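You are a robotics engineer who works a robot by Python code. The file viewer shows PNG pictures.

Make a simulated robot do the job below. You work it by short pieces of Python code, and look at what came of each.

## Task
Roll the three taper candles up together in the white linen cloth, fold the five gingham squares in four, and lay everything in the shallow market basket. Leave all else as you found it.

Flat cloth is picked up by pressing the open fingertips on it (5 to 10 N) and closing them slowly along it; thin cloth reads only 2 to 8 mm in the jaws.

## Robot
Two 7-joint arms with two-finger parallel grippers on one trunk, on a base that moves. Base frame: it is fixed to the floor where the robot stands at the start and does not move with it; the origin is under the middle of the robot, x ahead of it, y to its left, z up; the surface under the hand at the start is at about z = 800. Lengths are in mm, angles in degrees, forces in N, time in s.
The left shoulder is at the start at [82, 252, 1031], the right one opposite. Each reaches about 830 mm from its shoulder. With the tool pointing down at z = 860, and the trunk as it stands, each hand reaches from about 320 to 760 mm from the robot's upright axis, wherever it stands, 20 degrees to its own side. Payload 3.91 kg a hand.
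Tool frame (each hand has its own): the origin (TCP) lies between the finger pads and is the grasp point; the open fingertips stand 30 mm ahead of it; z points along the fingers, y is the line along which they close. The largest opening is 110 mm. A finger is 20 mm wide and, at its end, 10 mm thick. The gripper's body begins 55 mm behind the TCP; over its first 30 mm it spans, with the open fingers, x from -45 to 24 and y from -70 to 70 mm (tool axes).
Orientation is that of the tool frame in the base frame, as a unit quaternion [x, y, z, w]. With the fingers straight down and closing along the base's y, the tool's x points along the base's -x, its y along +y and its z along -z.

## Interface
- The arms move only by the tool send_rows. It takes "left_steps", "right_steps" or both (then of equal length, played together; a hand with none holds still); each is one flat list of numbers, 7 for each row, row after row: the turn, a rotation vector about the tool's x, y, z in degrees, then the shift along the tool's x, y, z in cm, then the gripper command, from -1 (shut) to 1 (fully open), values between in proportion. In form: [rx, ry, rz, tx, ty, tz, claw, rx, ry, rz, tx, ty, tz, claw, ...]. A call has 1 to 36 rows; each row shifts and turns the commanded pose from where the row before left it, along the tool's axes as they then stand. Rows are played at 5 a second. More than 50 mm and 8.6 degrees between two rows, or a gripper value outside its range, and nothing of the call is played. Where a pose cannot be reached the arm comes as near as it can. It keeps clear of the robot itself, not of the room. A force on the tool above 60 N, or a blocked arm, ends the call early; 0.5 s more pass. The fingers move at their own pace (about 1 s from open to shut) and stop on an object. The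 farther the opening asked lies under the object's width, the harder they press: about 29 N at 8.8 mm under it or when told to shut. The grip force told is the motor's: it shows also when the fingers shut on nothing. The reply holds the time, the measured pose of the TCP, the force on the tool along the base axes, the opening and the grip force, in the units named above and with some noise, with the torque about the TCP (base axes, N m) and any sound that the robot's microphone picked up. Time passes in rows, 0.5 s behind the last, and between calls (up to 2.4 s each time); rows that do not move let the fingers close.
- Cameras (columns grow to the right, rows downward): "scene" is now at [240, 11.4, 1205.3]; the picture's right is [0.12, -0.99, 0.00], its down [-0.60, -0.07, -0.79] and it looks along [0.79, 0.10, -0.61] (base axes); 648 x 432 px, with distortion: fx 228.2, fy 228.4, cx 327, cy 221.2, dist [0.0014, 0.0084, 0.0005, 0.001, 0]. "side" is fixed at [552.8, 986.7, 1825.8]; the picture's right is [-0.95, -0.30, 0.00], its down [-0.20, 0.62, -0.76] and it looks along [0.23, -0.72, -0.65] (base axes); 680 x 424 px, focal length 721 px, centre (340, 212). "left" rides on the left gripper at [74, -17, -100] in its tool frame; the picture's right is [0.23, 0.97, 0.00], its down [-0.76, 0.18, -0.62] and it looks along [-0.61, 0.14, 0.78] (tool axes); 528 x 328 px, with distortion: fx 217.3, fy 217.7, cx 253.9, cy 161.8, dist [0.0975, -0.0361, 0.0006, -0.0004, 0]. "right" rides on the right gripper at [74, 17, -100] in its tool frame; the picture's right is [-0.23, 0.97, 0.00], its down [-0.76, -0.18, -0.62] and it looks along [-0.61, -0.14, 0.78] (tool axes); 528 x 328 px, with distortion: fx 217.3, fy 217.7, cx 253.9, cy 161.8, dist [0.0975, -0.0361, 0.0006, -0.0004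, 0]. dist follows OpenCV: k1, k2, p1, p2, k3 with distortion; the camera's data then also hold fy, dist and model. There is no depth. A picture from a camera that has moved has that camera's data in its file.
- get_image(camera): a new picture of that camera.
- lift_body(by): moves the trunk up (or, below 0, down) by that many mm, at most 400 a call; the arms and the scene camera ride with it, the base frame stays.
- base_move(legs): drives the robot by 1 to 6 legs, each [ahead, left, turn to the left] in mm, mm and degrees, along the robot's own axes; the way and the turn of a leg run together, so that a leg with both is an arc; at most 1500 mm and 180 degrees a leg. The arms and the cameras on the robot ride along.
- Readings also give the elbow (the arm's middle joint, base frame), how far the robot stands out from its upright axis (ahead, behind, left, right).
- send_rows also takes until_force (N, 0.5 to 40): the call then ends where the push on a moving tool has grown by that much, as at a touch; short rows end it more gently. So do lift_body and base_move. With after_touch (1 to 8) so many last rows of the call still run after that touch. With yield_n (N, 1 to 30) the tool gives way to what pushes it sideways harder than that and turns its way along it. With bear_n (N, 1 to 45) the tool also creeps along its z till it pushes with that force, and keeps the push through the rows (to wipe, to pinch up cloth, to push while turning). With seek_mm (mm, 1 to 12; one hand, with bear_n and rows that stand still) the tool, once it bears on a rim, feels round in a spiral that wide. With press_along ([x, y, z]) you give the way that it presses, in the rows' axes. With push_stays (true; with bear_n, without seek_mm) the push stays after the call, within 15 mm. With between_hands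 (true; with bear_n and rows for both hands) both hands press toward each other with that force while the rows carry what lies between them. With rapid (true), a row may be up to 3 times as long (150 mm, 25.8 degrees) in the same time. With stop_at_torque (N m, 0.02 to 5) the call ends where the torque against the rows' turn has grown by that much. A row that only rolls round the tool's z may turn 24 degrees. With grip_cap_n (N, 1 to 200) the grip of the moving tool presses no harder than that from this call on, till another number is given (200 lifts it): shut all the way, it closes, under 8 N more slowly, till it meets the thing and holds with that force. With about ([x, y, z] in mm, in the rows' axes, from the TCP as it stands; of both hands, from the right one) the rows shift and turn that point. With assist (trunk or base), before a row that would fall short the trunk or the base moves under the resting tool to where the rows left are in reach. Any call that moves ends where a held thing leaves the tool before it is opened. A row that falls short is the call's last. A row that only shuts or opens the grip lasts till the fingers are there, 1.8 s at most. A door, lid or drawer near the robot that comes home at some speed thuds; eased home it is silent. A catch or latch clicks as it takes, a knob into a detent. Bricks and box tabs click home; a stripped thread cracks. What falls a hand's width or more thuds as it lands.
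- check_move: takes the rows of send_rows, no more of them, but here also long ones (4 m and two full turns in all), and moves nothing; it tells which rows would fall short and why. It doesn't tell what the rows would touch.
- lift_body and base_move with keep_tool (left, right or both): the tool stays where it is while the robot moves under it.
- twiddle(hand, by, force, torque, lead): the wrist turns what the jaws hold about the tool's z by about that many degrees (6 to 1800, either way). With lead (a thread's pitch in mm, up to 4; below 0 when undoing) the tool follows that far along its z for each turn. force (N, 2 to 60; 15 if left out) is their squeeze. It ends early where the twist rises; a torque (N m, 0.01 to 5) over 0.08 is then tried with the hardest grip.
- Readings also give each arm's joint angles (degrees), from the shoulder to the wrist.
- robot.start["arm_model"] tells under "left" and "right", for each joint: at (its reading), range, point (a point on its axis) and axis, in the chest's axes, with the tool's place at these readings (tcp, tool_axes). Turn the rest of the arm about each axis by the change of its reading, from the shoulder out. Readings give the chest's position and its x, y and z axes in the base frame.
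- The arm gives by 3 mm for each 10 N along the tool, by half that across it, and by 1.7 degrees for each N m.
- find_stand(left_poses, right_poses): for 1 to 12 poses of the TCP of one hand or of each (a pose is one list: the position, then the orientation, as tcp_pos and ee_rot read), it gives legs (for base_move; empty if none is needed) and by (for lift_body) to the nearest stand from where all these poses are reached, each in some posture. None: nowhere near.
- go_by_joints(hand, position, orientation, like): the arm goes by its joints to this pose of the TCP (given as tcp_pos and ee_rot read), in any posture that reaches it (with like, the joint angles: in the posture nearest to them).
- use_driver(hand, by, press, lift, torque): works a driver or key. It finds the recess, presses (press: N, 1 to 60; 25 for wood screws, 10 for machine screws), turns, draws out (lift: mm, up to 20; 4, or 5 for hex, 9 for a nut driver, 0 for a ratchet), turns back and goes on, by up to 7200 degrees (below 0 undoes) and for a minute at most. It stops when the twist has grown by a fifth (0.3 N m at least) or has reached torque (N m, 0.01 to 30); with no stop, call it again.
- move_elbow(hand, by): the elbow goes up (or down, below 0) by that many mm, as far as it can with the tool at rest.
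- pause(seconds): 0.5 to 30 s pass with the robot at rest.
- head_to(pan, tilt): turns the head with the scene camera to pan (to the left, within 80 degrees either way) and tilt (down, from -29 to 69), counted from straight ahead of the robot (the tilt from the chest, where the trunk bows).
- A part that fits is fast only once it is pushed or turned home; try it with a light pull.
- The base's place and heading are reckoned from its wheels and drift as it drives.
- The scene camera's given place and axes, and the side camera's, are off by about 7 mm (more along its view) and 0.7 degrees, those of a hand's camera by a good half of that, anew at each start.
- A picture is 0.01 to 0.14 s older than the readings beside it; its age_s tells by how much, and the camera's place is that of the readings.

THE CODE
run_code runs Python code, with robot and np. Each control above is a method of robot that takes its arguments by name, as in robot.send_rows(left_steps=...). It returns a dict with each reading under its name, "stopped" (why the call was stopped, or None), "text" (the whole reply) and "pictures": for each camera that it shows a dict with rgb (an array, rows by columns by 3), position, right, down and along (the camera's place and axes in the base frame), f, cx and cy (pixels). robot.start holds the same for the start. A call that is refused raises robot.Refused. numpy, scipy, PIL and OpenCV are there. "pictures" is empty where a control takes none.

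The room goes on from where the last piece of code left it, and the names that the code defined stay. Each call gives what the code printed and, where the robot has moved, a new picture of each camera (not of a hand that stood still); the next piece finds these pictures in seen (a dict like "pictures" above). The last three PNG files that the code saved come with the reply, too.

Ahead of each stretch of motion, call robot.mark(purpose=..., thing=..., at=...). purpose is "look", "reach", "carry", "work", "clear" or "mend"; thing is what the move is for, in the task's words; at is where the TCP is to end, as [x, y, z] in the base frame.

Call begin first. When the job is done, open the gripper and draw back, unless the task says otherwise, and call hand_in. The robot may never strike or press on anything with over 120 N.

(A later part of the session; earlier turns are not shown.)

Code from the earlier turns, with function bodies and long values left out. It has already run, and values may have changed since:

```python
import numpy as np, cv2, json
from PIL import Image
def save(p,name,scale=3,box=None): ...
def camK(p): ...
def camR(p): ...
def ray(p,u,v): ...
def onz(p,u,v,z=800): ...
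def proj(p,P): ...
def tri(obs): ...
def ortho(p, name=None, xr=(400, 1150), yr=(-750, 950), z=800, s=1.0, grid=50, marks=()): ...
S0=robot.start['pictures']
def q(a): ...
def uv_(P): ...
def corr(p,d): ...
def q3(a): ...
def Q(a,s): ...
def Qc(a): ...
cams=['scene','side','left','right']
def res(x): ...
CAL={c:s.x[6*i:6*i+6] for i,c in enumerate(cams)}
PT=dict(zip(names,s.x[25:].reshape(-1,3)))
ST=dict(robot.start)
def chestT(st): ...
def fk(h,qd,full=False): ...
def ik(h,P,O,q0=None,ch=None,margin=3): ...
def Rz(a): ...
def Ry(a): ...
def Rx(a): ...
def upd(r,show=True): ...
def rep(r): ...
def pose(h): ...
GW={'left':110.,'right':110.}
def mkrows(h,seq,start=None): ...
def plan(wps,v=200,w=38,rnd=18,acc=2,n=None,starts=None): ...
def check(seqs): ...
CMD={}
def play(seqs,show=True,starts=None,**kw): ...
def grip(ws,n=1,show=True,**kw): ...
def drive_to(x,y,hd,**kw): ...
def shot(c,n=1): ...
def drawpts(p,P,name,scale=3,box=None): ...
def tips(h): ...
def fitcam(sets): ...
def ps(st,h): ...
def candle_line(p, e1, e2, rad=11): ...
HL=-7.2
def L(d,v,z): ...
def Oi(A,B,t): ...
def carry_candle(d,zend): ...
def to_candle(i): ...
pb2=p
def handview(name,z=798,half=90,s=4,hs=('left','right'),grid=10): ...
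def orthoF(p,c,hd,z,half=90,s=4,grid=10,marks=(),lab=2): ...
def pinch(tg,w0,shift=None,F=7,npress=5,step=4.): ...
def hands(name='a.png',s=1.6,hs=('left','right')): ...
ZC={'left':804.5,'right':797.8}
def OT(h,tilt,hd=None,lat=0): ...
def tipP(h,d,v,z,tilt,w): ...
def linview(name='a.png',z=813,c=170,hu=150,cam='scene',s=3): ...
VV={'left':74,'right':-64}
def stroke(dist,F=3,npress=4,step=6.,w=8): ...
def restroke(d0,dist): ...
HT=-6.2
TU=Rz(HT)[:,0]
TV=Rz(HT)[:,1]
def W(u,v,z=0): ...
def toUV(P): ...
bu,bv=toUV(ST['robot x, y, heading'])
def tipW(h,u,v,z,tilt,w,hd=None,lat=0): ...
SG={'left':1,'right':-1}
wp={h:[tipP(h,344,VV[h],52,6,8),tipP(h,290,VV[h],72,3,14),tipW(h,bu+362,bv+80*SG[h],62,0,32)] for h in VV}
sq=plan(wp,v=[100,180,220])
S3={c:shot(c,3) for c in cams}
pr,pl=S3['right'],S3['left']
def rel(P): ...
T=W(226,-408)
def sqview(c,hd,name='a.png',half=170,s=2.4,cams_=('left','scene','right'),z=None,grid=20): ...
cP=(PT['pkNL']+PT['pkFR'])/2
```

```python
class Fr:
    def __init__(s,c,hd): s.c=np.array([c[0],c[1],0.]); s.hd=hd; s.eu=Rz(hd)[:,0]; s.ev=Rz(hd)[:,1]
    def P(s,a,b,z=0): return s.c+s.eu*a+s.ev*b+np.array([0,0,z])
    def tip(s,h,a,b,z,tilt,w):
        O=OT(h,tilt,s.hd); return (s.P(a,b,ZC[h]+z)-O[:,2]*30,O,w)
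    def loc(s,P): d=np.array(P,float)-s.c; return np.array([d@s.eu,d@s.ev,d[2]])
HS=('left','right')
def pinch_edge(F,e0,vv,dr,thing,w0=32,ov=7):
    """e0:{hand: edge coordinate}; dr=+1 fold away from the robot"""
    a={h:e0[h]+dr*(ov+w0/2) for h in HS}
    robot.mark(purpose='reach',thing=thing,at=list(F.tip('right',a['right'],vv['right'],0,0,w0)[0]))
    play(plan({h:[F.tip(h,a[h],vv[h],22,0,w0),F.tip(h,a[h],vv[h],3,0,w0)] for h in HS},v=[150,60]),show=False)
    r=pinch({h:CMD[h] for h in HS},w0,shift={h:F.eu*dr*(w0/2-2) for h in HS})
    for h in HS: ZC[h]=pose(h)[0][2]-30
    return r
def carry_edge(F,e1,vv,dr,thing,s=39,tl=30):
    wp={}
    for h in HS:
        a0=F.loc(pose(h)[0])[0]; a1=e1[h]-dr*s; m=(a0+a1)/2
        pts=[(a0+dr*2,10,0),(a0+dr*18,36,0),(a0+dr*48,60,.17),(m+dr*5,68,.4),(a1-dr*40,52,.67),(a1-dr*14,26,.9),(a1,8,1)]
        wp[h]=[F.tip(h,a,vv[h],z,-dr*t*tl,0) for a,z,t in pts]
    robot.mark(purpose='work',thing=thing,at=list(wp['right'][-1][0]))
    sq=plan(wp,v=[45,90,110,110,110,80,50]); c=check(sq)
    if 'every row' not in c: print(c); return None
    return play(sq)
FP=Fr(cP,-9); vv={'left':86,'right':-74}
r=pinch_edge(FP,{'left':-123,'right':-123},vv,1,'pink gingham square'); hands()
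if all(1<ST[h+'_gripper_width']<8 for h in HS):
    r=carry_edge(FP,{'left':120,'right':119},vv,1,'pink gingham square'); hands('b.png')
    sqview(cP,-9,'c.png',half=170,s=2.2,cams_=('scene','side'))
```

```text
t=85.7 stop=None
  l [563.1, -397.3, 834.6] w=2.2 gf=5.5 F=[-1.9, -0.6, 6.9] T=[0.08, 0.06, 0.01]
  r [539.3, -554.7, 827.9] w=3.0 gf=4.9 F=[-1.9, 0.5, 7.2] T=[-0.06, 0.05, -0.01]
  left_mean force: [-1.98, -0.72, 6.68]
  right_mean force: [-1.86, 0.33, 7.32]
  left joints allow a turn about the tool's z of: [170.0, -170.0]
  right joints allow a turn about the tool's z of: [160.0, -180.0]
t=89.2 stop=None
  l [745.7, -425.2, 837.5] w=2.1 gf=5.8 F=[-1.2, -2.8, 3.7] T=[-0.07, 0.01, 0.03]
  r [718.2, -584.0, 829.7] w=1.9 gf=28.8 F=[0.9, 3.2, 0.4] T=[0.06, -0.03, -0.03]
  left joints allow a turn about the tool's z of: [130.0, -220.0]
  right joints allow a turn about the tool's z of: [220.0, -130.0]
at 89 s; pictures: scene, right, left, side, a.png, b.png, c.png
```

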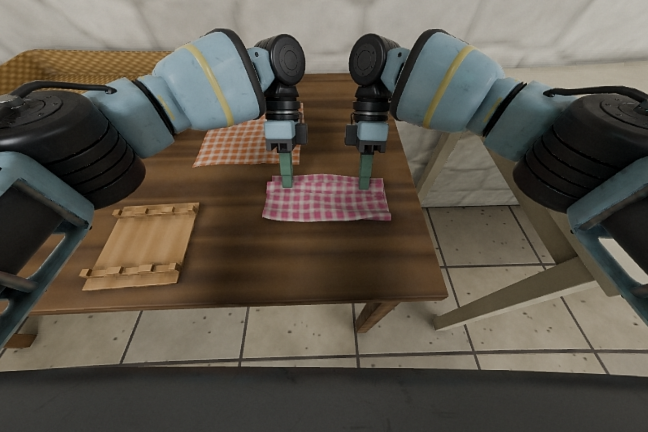

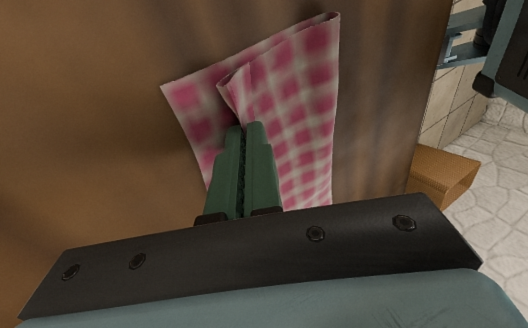

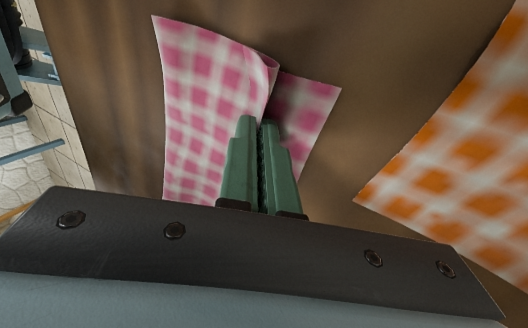

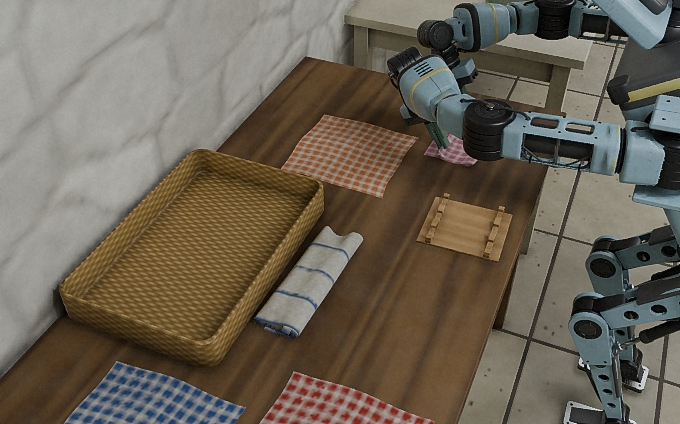

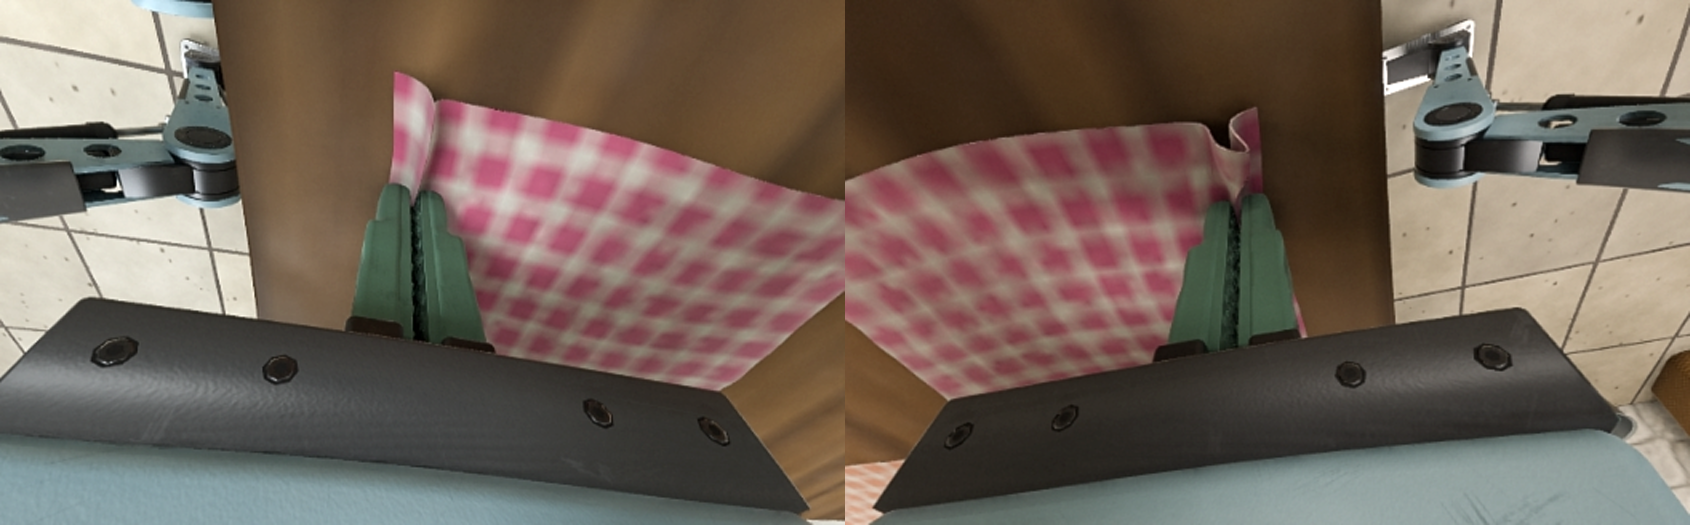

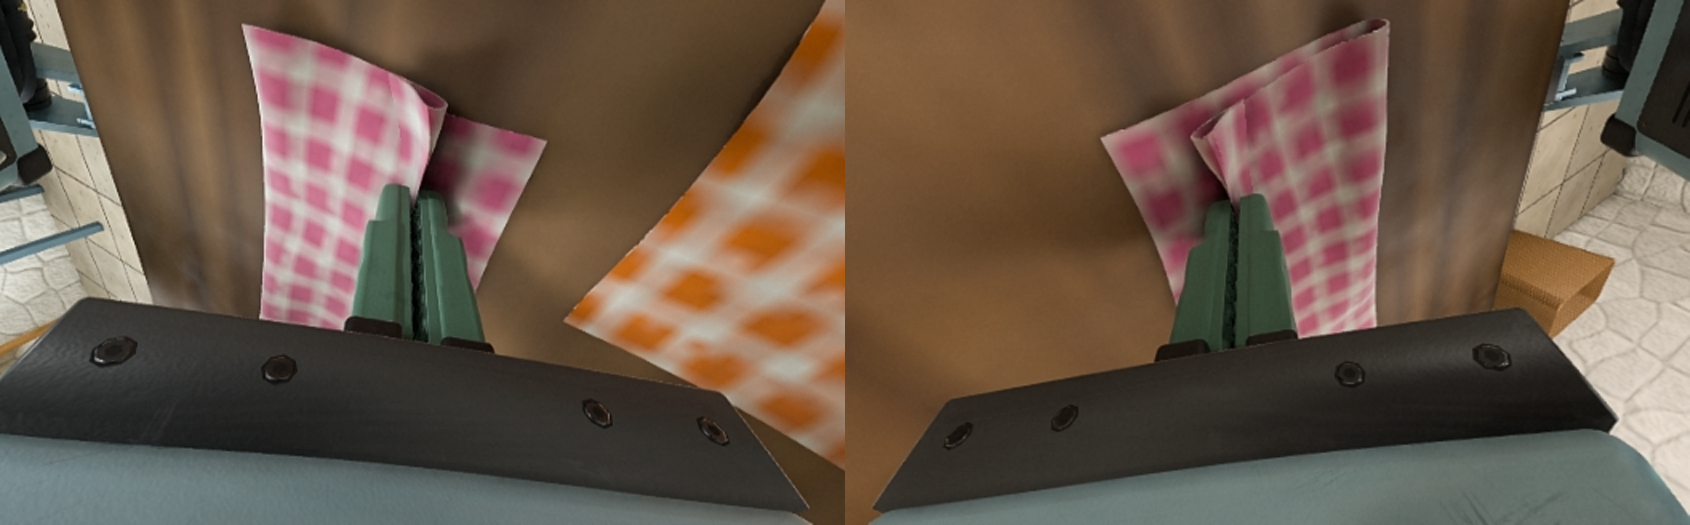

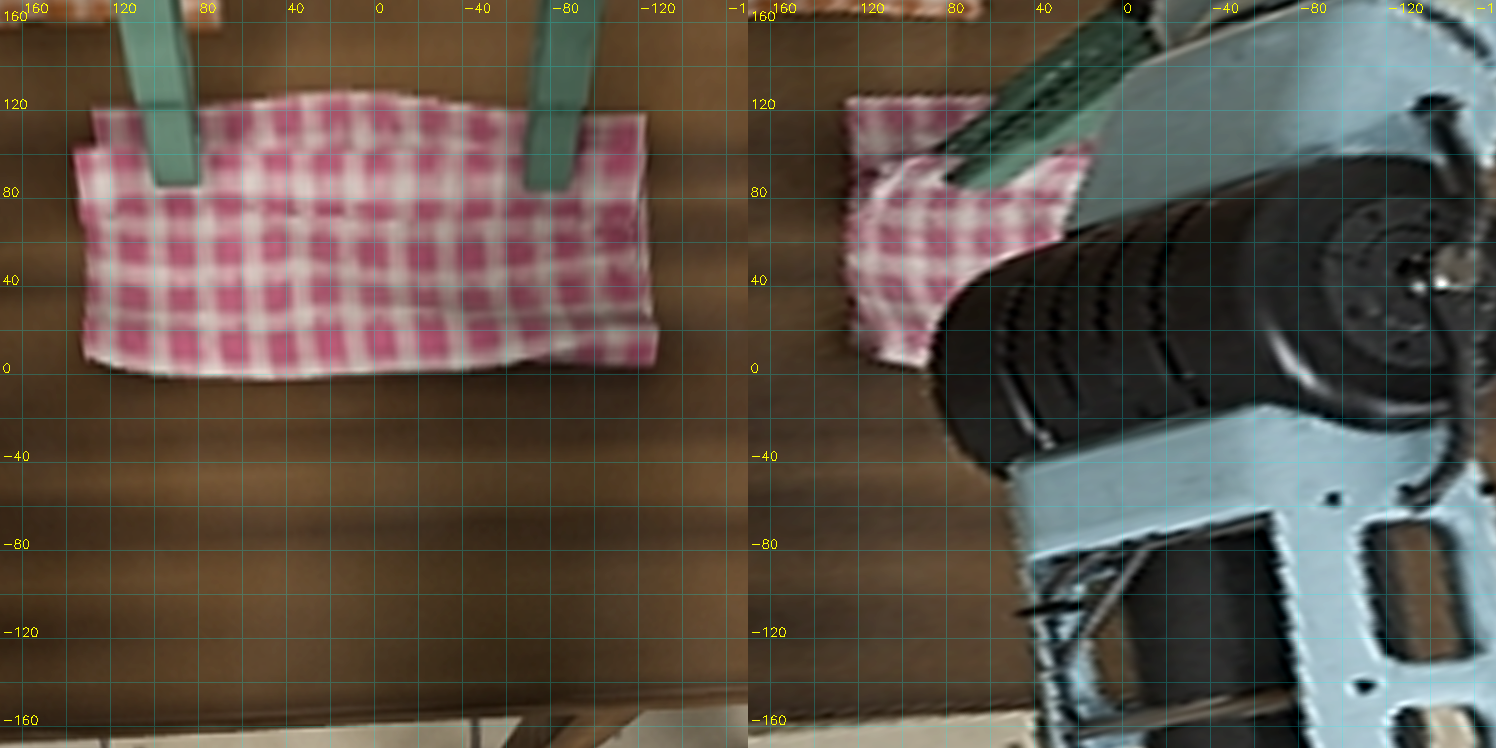

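```python
def release_edge(F,dr,thing,tl=30,dz=0):
    sq={}
    for h in HS:
        P,O=pose(h); a,b,z=F.loc(P+O[:,2]*30); z-=ZC[h]; z+=dz
        sq[h]=[F.tip(h,a+dr*da,b,z+zz,-dr*t,w) for da,zz,t,w in [(2,4,tl,14),(7,7,tl,22),(14,8,tl,22),(22,10,tl,22),(29,18,tl-1,22),(32,34,tl-5,26),(28,50,tl-11,32)]]
    robot.mark(purpose='clear',thing=thing,at=list(sq['right'][-1][0]))
    return play(sq)
r=release_edge(FP,1,'pink gingham square'); hands()
sqview(cP,-9,'b.png',half=170,s=2.2,cams_=('left','right'))
sqview(cP,-9,'c.png',half=170,s=3,cams_=('scene',))
```

```text
t=91.1 stop=None
  l [769.0, -428.3, 888.2] w=32.2 gf=0.0 F=[-0.1, -0.1, -0.1] T=[0.02, -0.01, -0.01]
  r [742.0, -587.1, 881.5] w=32.0 gf=0.1 F=[-0.1, 0.1, 0.3] T=[-0.03, -0.02, 0.01]
  left joints allow a turn about the tool's z of: [130.0, -220.0]
  right joints allow a turn about the tool's z of: [220.0, -130.0]
at 91 s; pictures: scene, right, left, side, a.png, b.png, c.png
```

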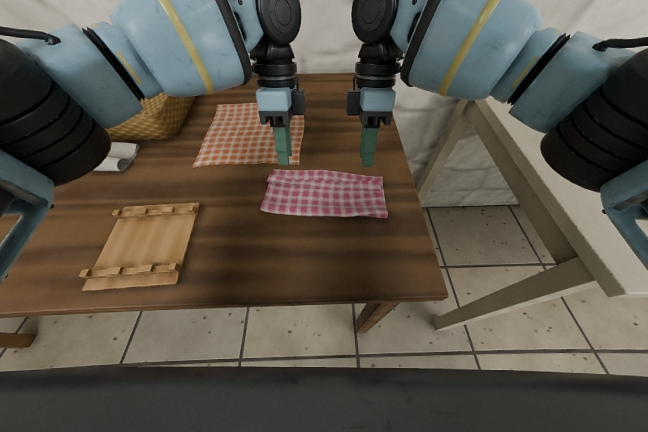

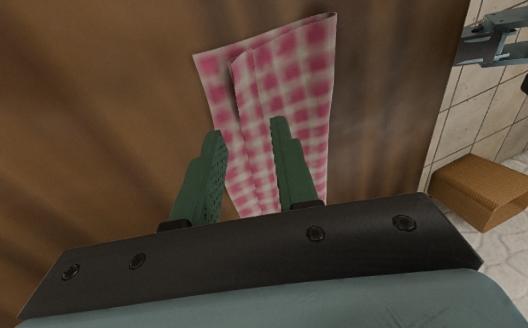

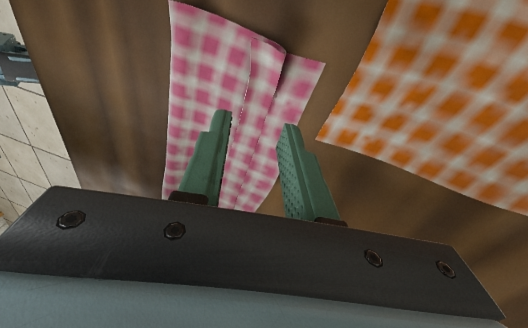

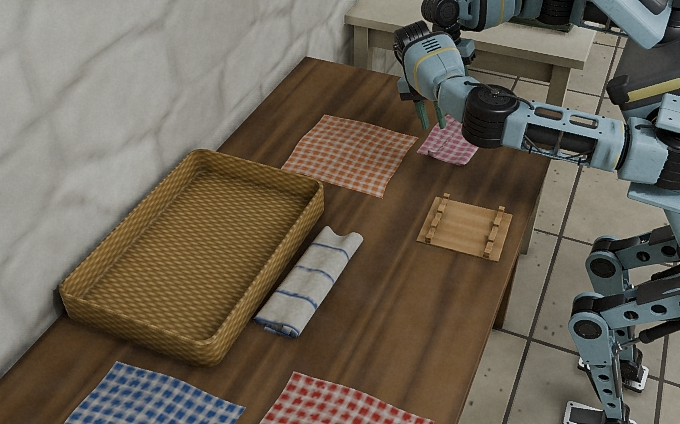

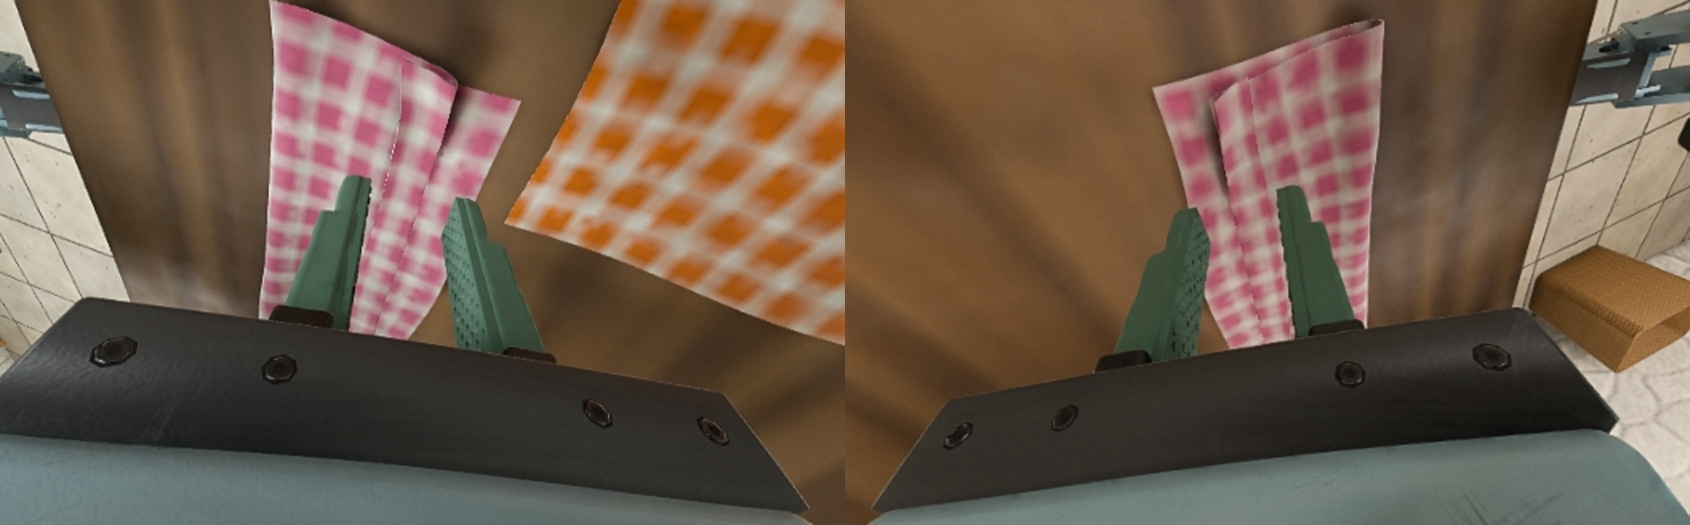

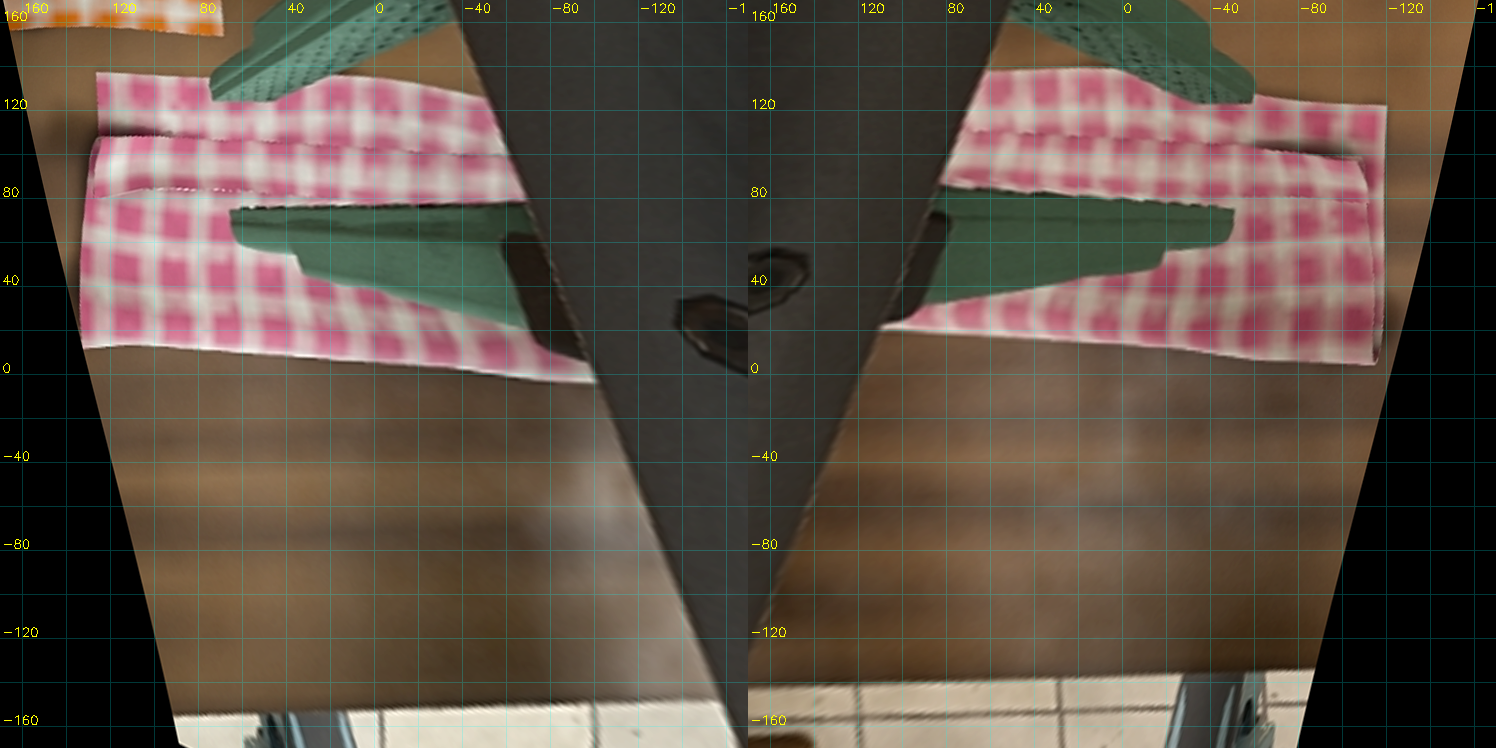

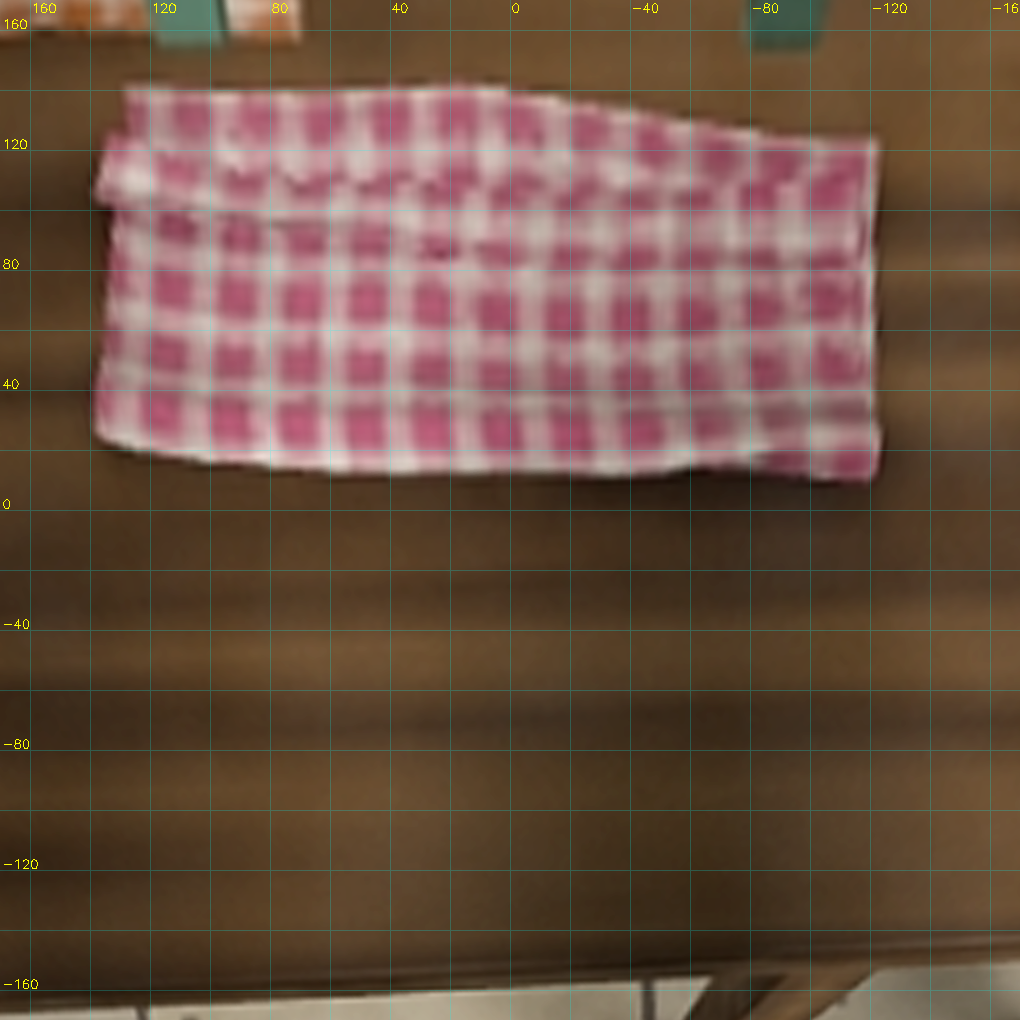

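```python
def still(n,**kw):
    return play({h:[(*pose(h),GW[h])]*n for h in kw.pop('hs',HS)},**kw)
a0={'left':66,'right':60}
robot.mark(purpose='mend',thing='hem of the pink gingham square',at=list(FP.tip('right',118,-72,4,0,0)[0]))
play(plan({h:[FP.tip(h,a0[h]+4,vv[h]-2*SG[h],24,-3,4),FP.tip(h,a0[h],vv[h]-2*SG[h],4,0,0)] for h in HS},v=[110,60]),show=False)
r=still(4,bear_n=2.5)
hands()
sq={}
for h in HS:
    P,O=pose(h); sq[h]=[(P+[0,0,2.2],O,0)]+[(P+FP.eu*7.5*(i+1)+[0,0,2.2],O,0) for i in range(8)]
r=play(sq)
hands('b.png')
sqview(cP,-9,'c.png',half=170,s=3,cams_=('scene',))
```

```text
t=94.0 stop=None
  l [713.9, -423.2, 835.8] w=0.0 gf=22.6 F=[-0.2, 0.3, 1.7] T=[0.01, -0.02, -0.01]
  r [683.0, -576.2, 828.5] w=0.0 gf=23.0 F=[-0.3, 0.2, 0.2] T=[-0.02, -0.04, 0.0]
  left_mean force: [-0.12, -0.01, 0.37]
  right_mean force: [-0.19, 0.19, 0.04]
  left joints allow a turn about the tool's z of: [150.0, -190.0]
  right joints allow a turn about the tool's z of: [190.0, -150.0]
t=96.3 stop=None
  l [771.8, -433.1, 836.8] w=0.0 gf=22.7 F=[-0.4, 0.0, -0.5] T=[0.01, -0.04, 0.0]
  r [742.4, -585.7, 831.0] w=0.0 gf=22.3 F=[0.0, 0.2, 0.1] T=[-0.02, 0.0, 0.0]
  left joints allow a turn about the tool's z of: [140.0, -200.0]
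  right joints allow a turn about the tool's z of: [200.0, -140.0]
at 96 s; pictures: scene, right, left, side, a.png, b.png, c.png
```

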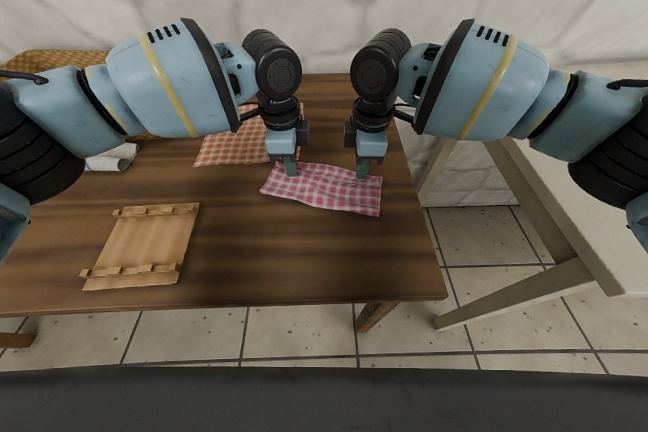

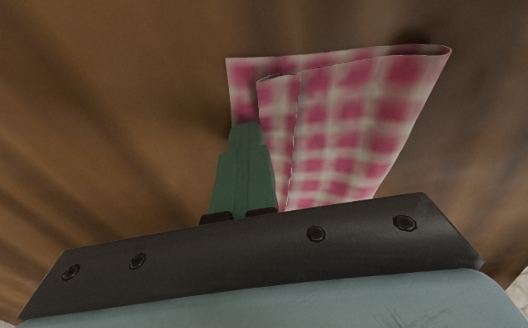

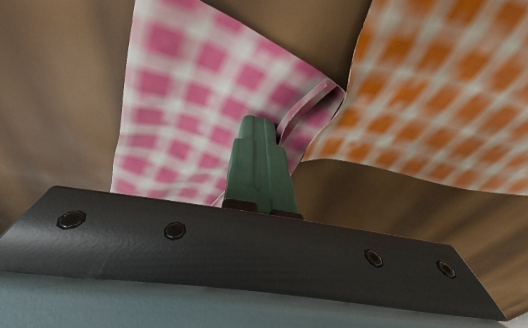

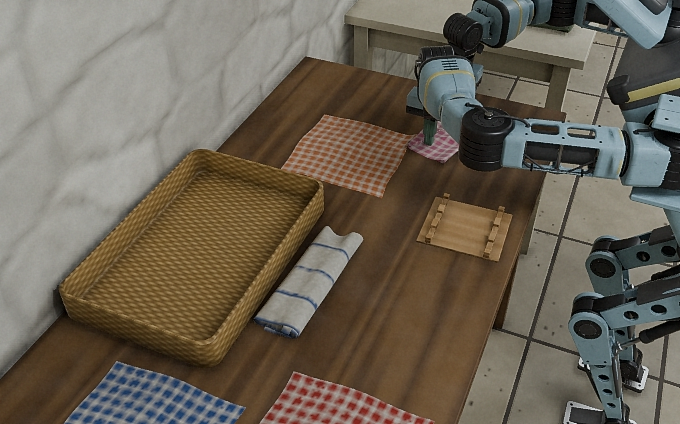

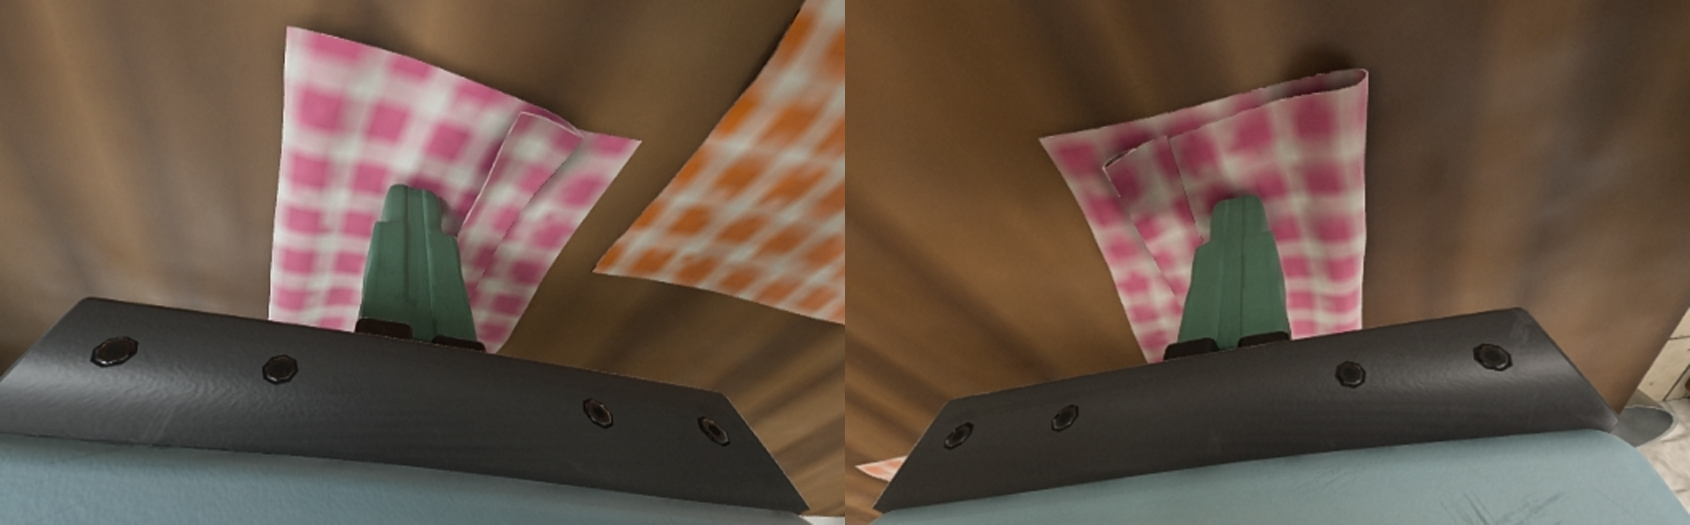

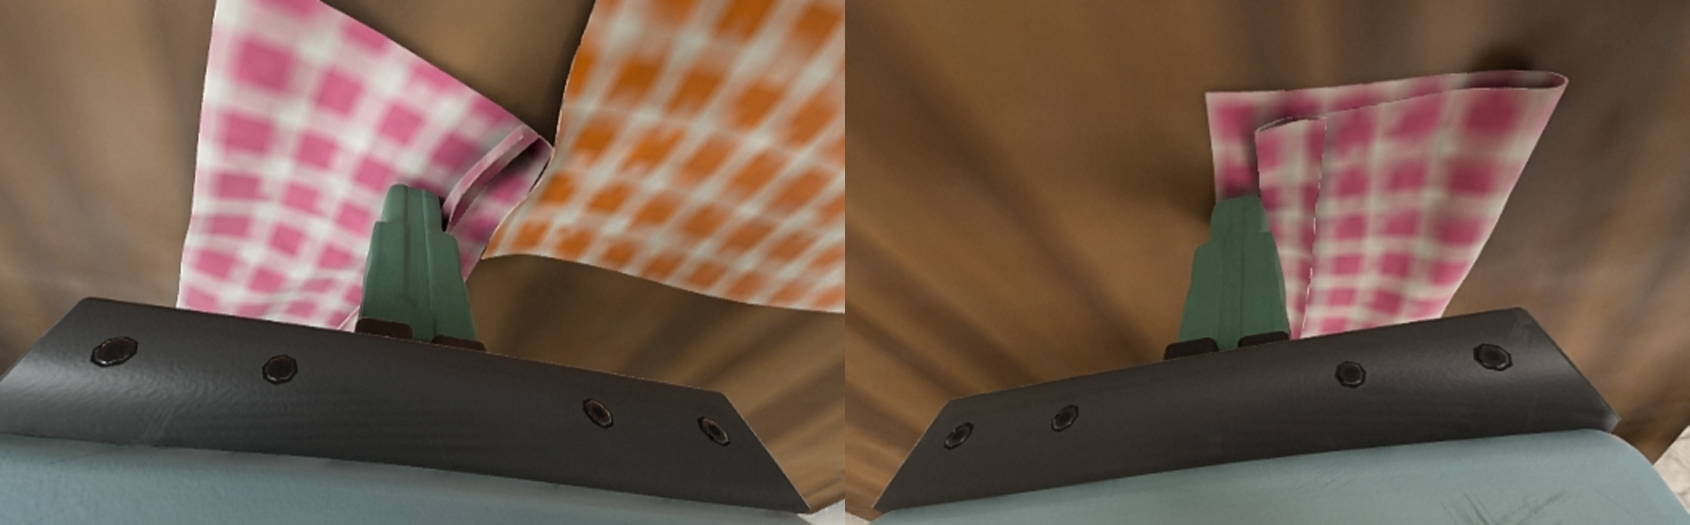

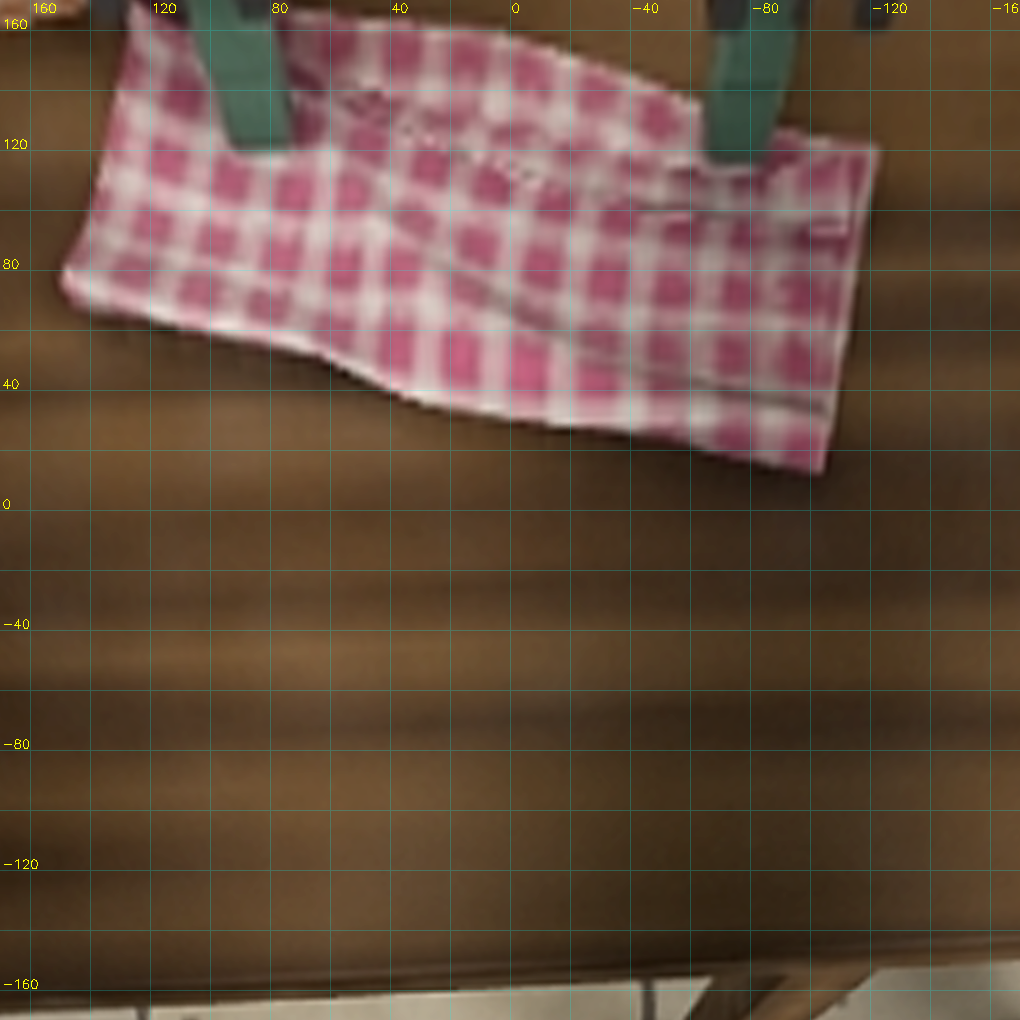

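```python
F2=Fr(FP.P(40,22),-21.3); vv={'left':72,'right':-72}
robot.mark(purpose='mend',thing='pink gingham square',at=list(F2.tip('right',9,-72,0,0,24)[0]))
wp={}
for h in HS:
    P,O=pose(h); wp[h]=[(P+[0,0,20],O,4),F2.tip(h,20,vv[h],30,0,22),F2.tip(h,9,vv[h],22,0,24)]
sq=plan(wp,v=[70,120,60]); print(check(sq)); r=play(sq)
HV=F2.hd; handview('a.png',z={'left':806,'right':799},half=100)
sqview(F2.c,F2.hd,'b.png',half=170,s=3,cams_=('scene',))
```

```text
every row is in reach
t=98.3 stop=None
  l [714.5, -415.7, 856.4] w=24.0 gf=0.1 F=[0.1, -0.3, -0.3] T=[0.05, 0.02, 0.01]
  r [661.1, -550.1, 849.7] w=24.0 gf=0.1 F=[0.0, 0.2, 0.5] T=[-0.03, 0.0, 0.0]
  left joints allow a turn about the tool's z of: [130.0, -200.0]
  right joints allow a turn about the tool's z of: [170.0, -170.0]
at 98 s; pictures: scene, right, left, side, a.png, b.png
```

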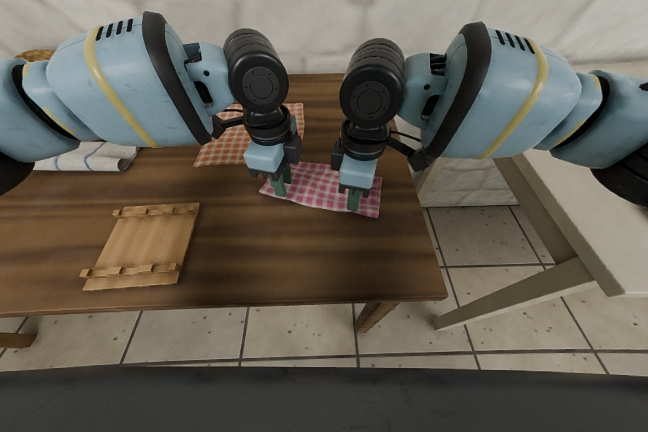

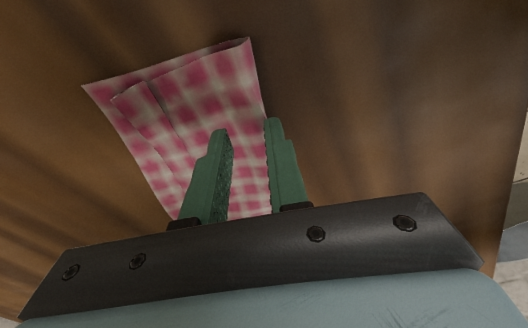

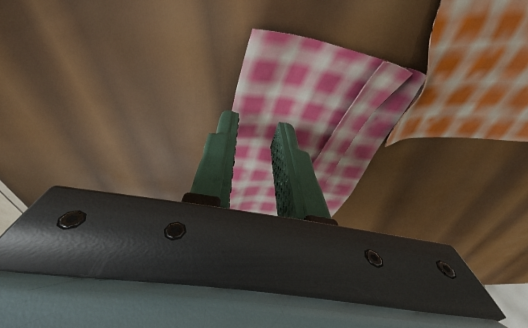

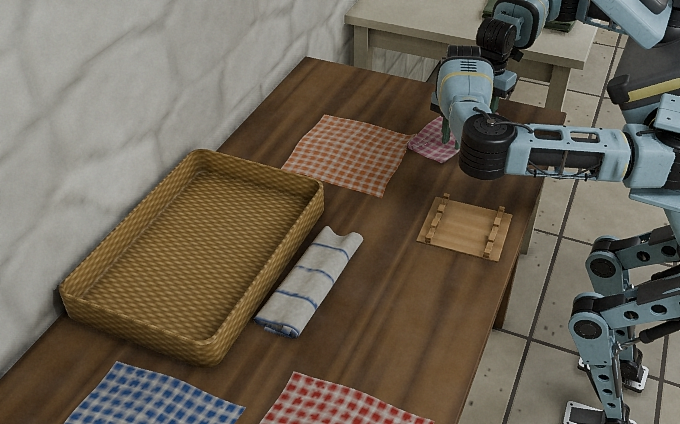

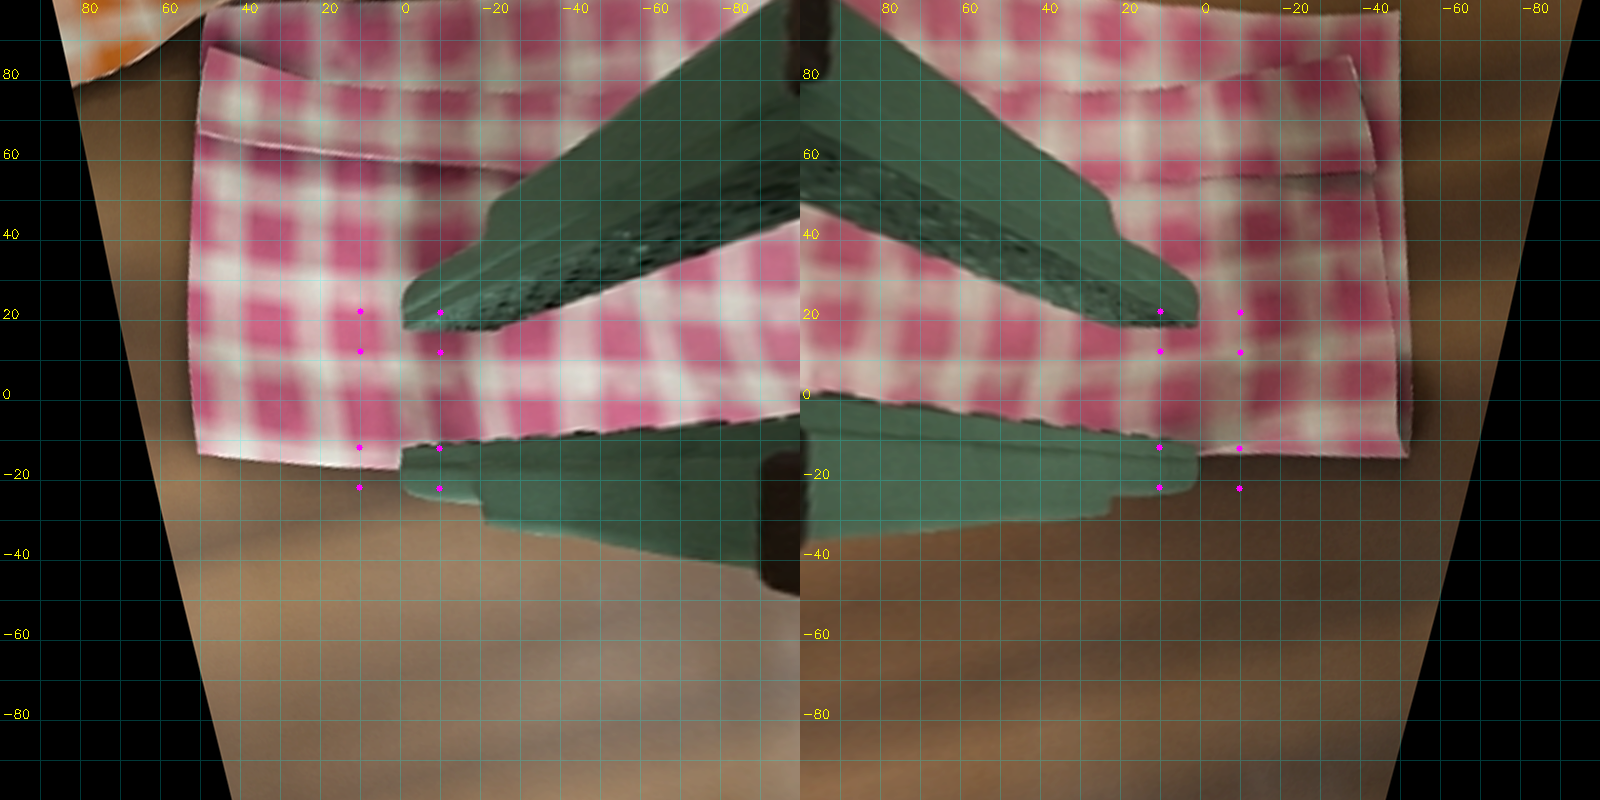

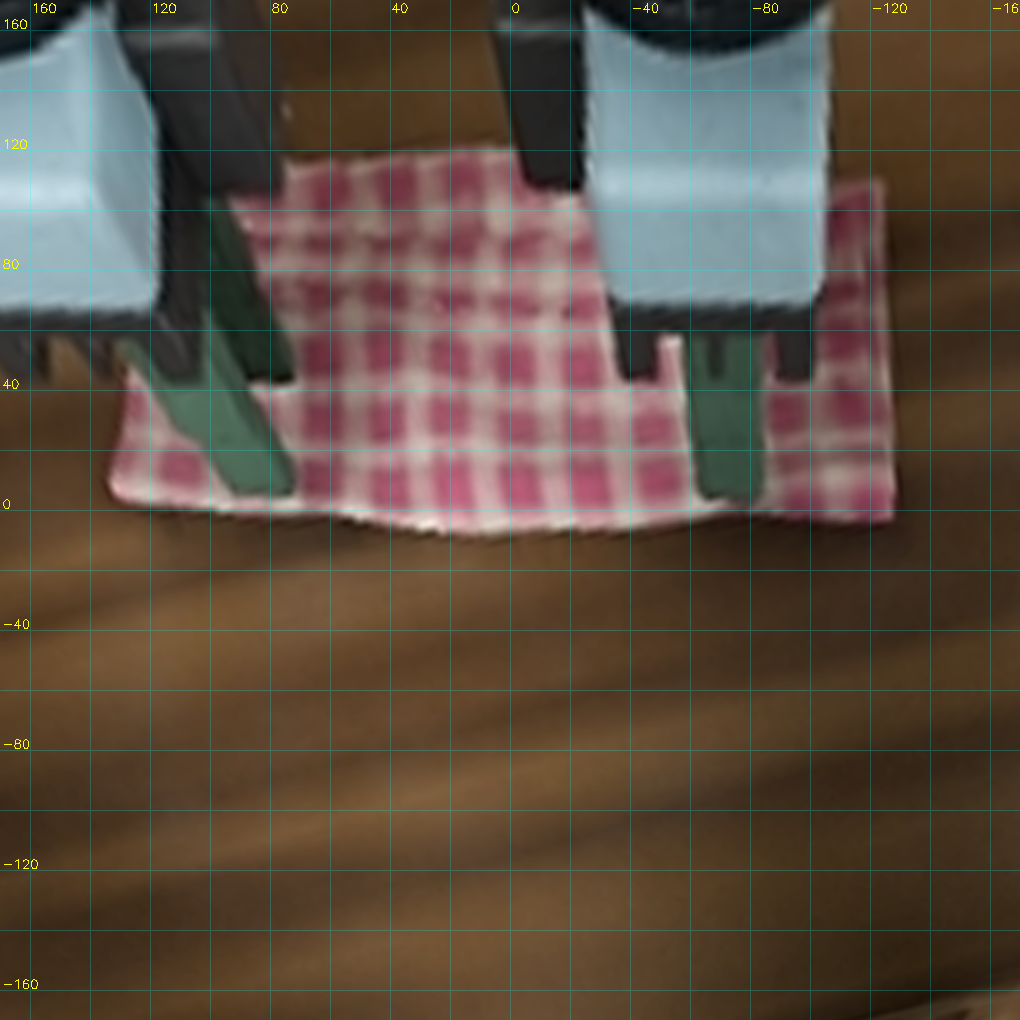

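```python
aa={'left':1,'right':5}
play(plan({h:[F2.tip(h,aa[h],vv[h],14,0,24),F2.tip(h,aa[h],vv[h],3,0,24)] for h in HS},v=50),show=False)
r=pinch({h:CMD[h] for h in HS},24,shift={h:F2.eu*9 for h in HS},npress=4)
hands()
if all(1<ST[h+'_gripper_width']<10 for h in HS):
    F3=Fr(F2.P(40,0),-12); v2={'left':71,'right':-71}
    sq=plan({h:[F2.tip(h,aa[h]+10,v2[h],14,0,0),F2.tip(h,aa[h]+24,v2[h],65,0,0),F3.tip(h,0,v2[h],135,0,0)] for h in HS},v=[50,100,110]); print(check(sq))
    r=play(sq); hands('b.png'); save(shot('scene',2),'c.png',5,(220,80,440,250))
```

```text
t=101.9 stop=None
  l [712.8, -417.6, 835.5] w=1.9 gf=9.5 F=[-2.3, 0.6, 7.7] T=[0.03, -0.04, 0.0]
  r [664.8, -550.8, 828.0] w=7.2 gf=11.0 F=[-1.1, 1.5, 6.3] T=[-0.02, 0.02, -0.02]
  left_mean force: [-2.09, 0.38, 7.19]
  right_mean force: [-1.43, 1.53, 7.53]
  left joints allow a turn about the tool's z of: [130.0, -200.0]
  right joints allow a turn about the tool's z of: [170.0, -170.0]
every row is in reach
t=104.1 stop=None
  l [731.2, -425.1, 966.8] w=1.9 gf=9.4 F=[-0.2, -0.3, -0.4] T=[0.03, -0.02, -0.02]
  r [702.9, -564.9, 959.6] w=2.1 gf=28.8 F=[-0.2, 0.1, 0.1] T=[0.01, -0.03, -0.03]
  left joints allow a turn about the tool's z of: [140.0, -200.0]
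  right joints allow a turn about the tool's z of: [190.0, -150.0]
at 105 s; pictures: scene, right, left, side, a.png, b.png, c.png
```

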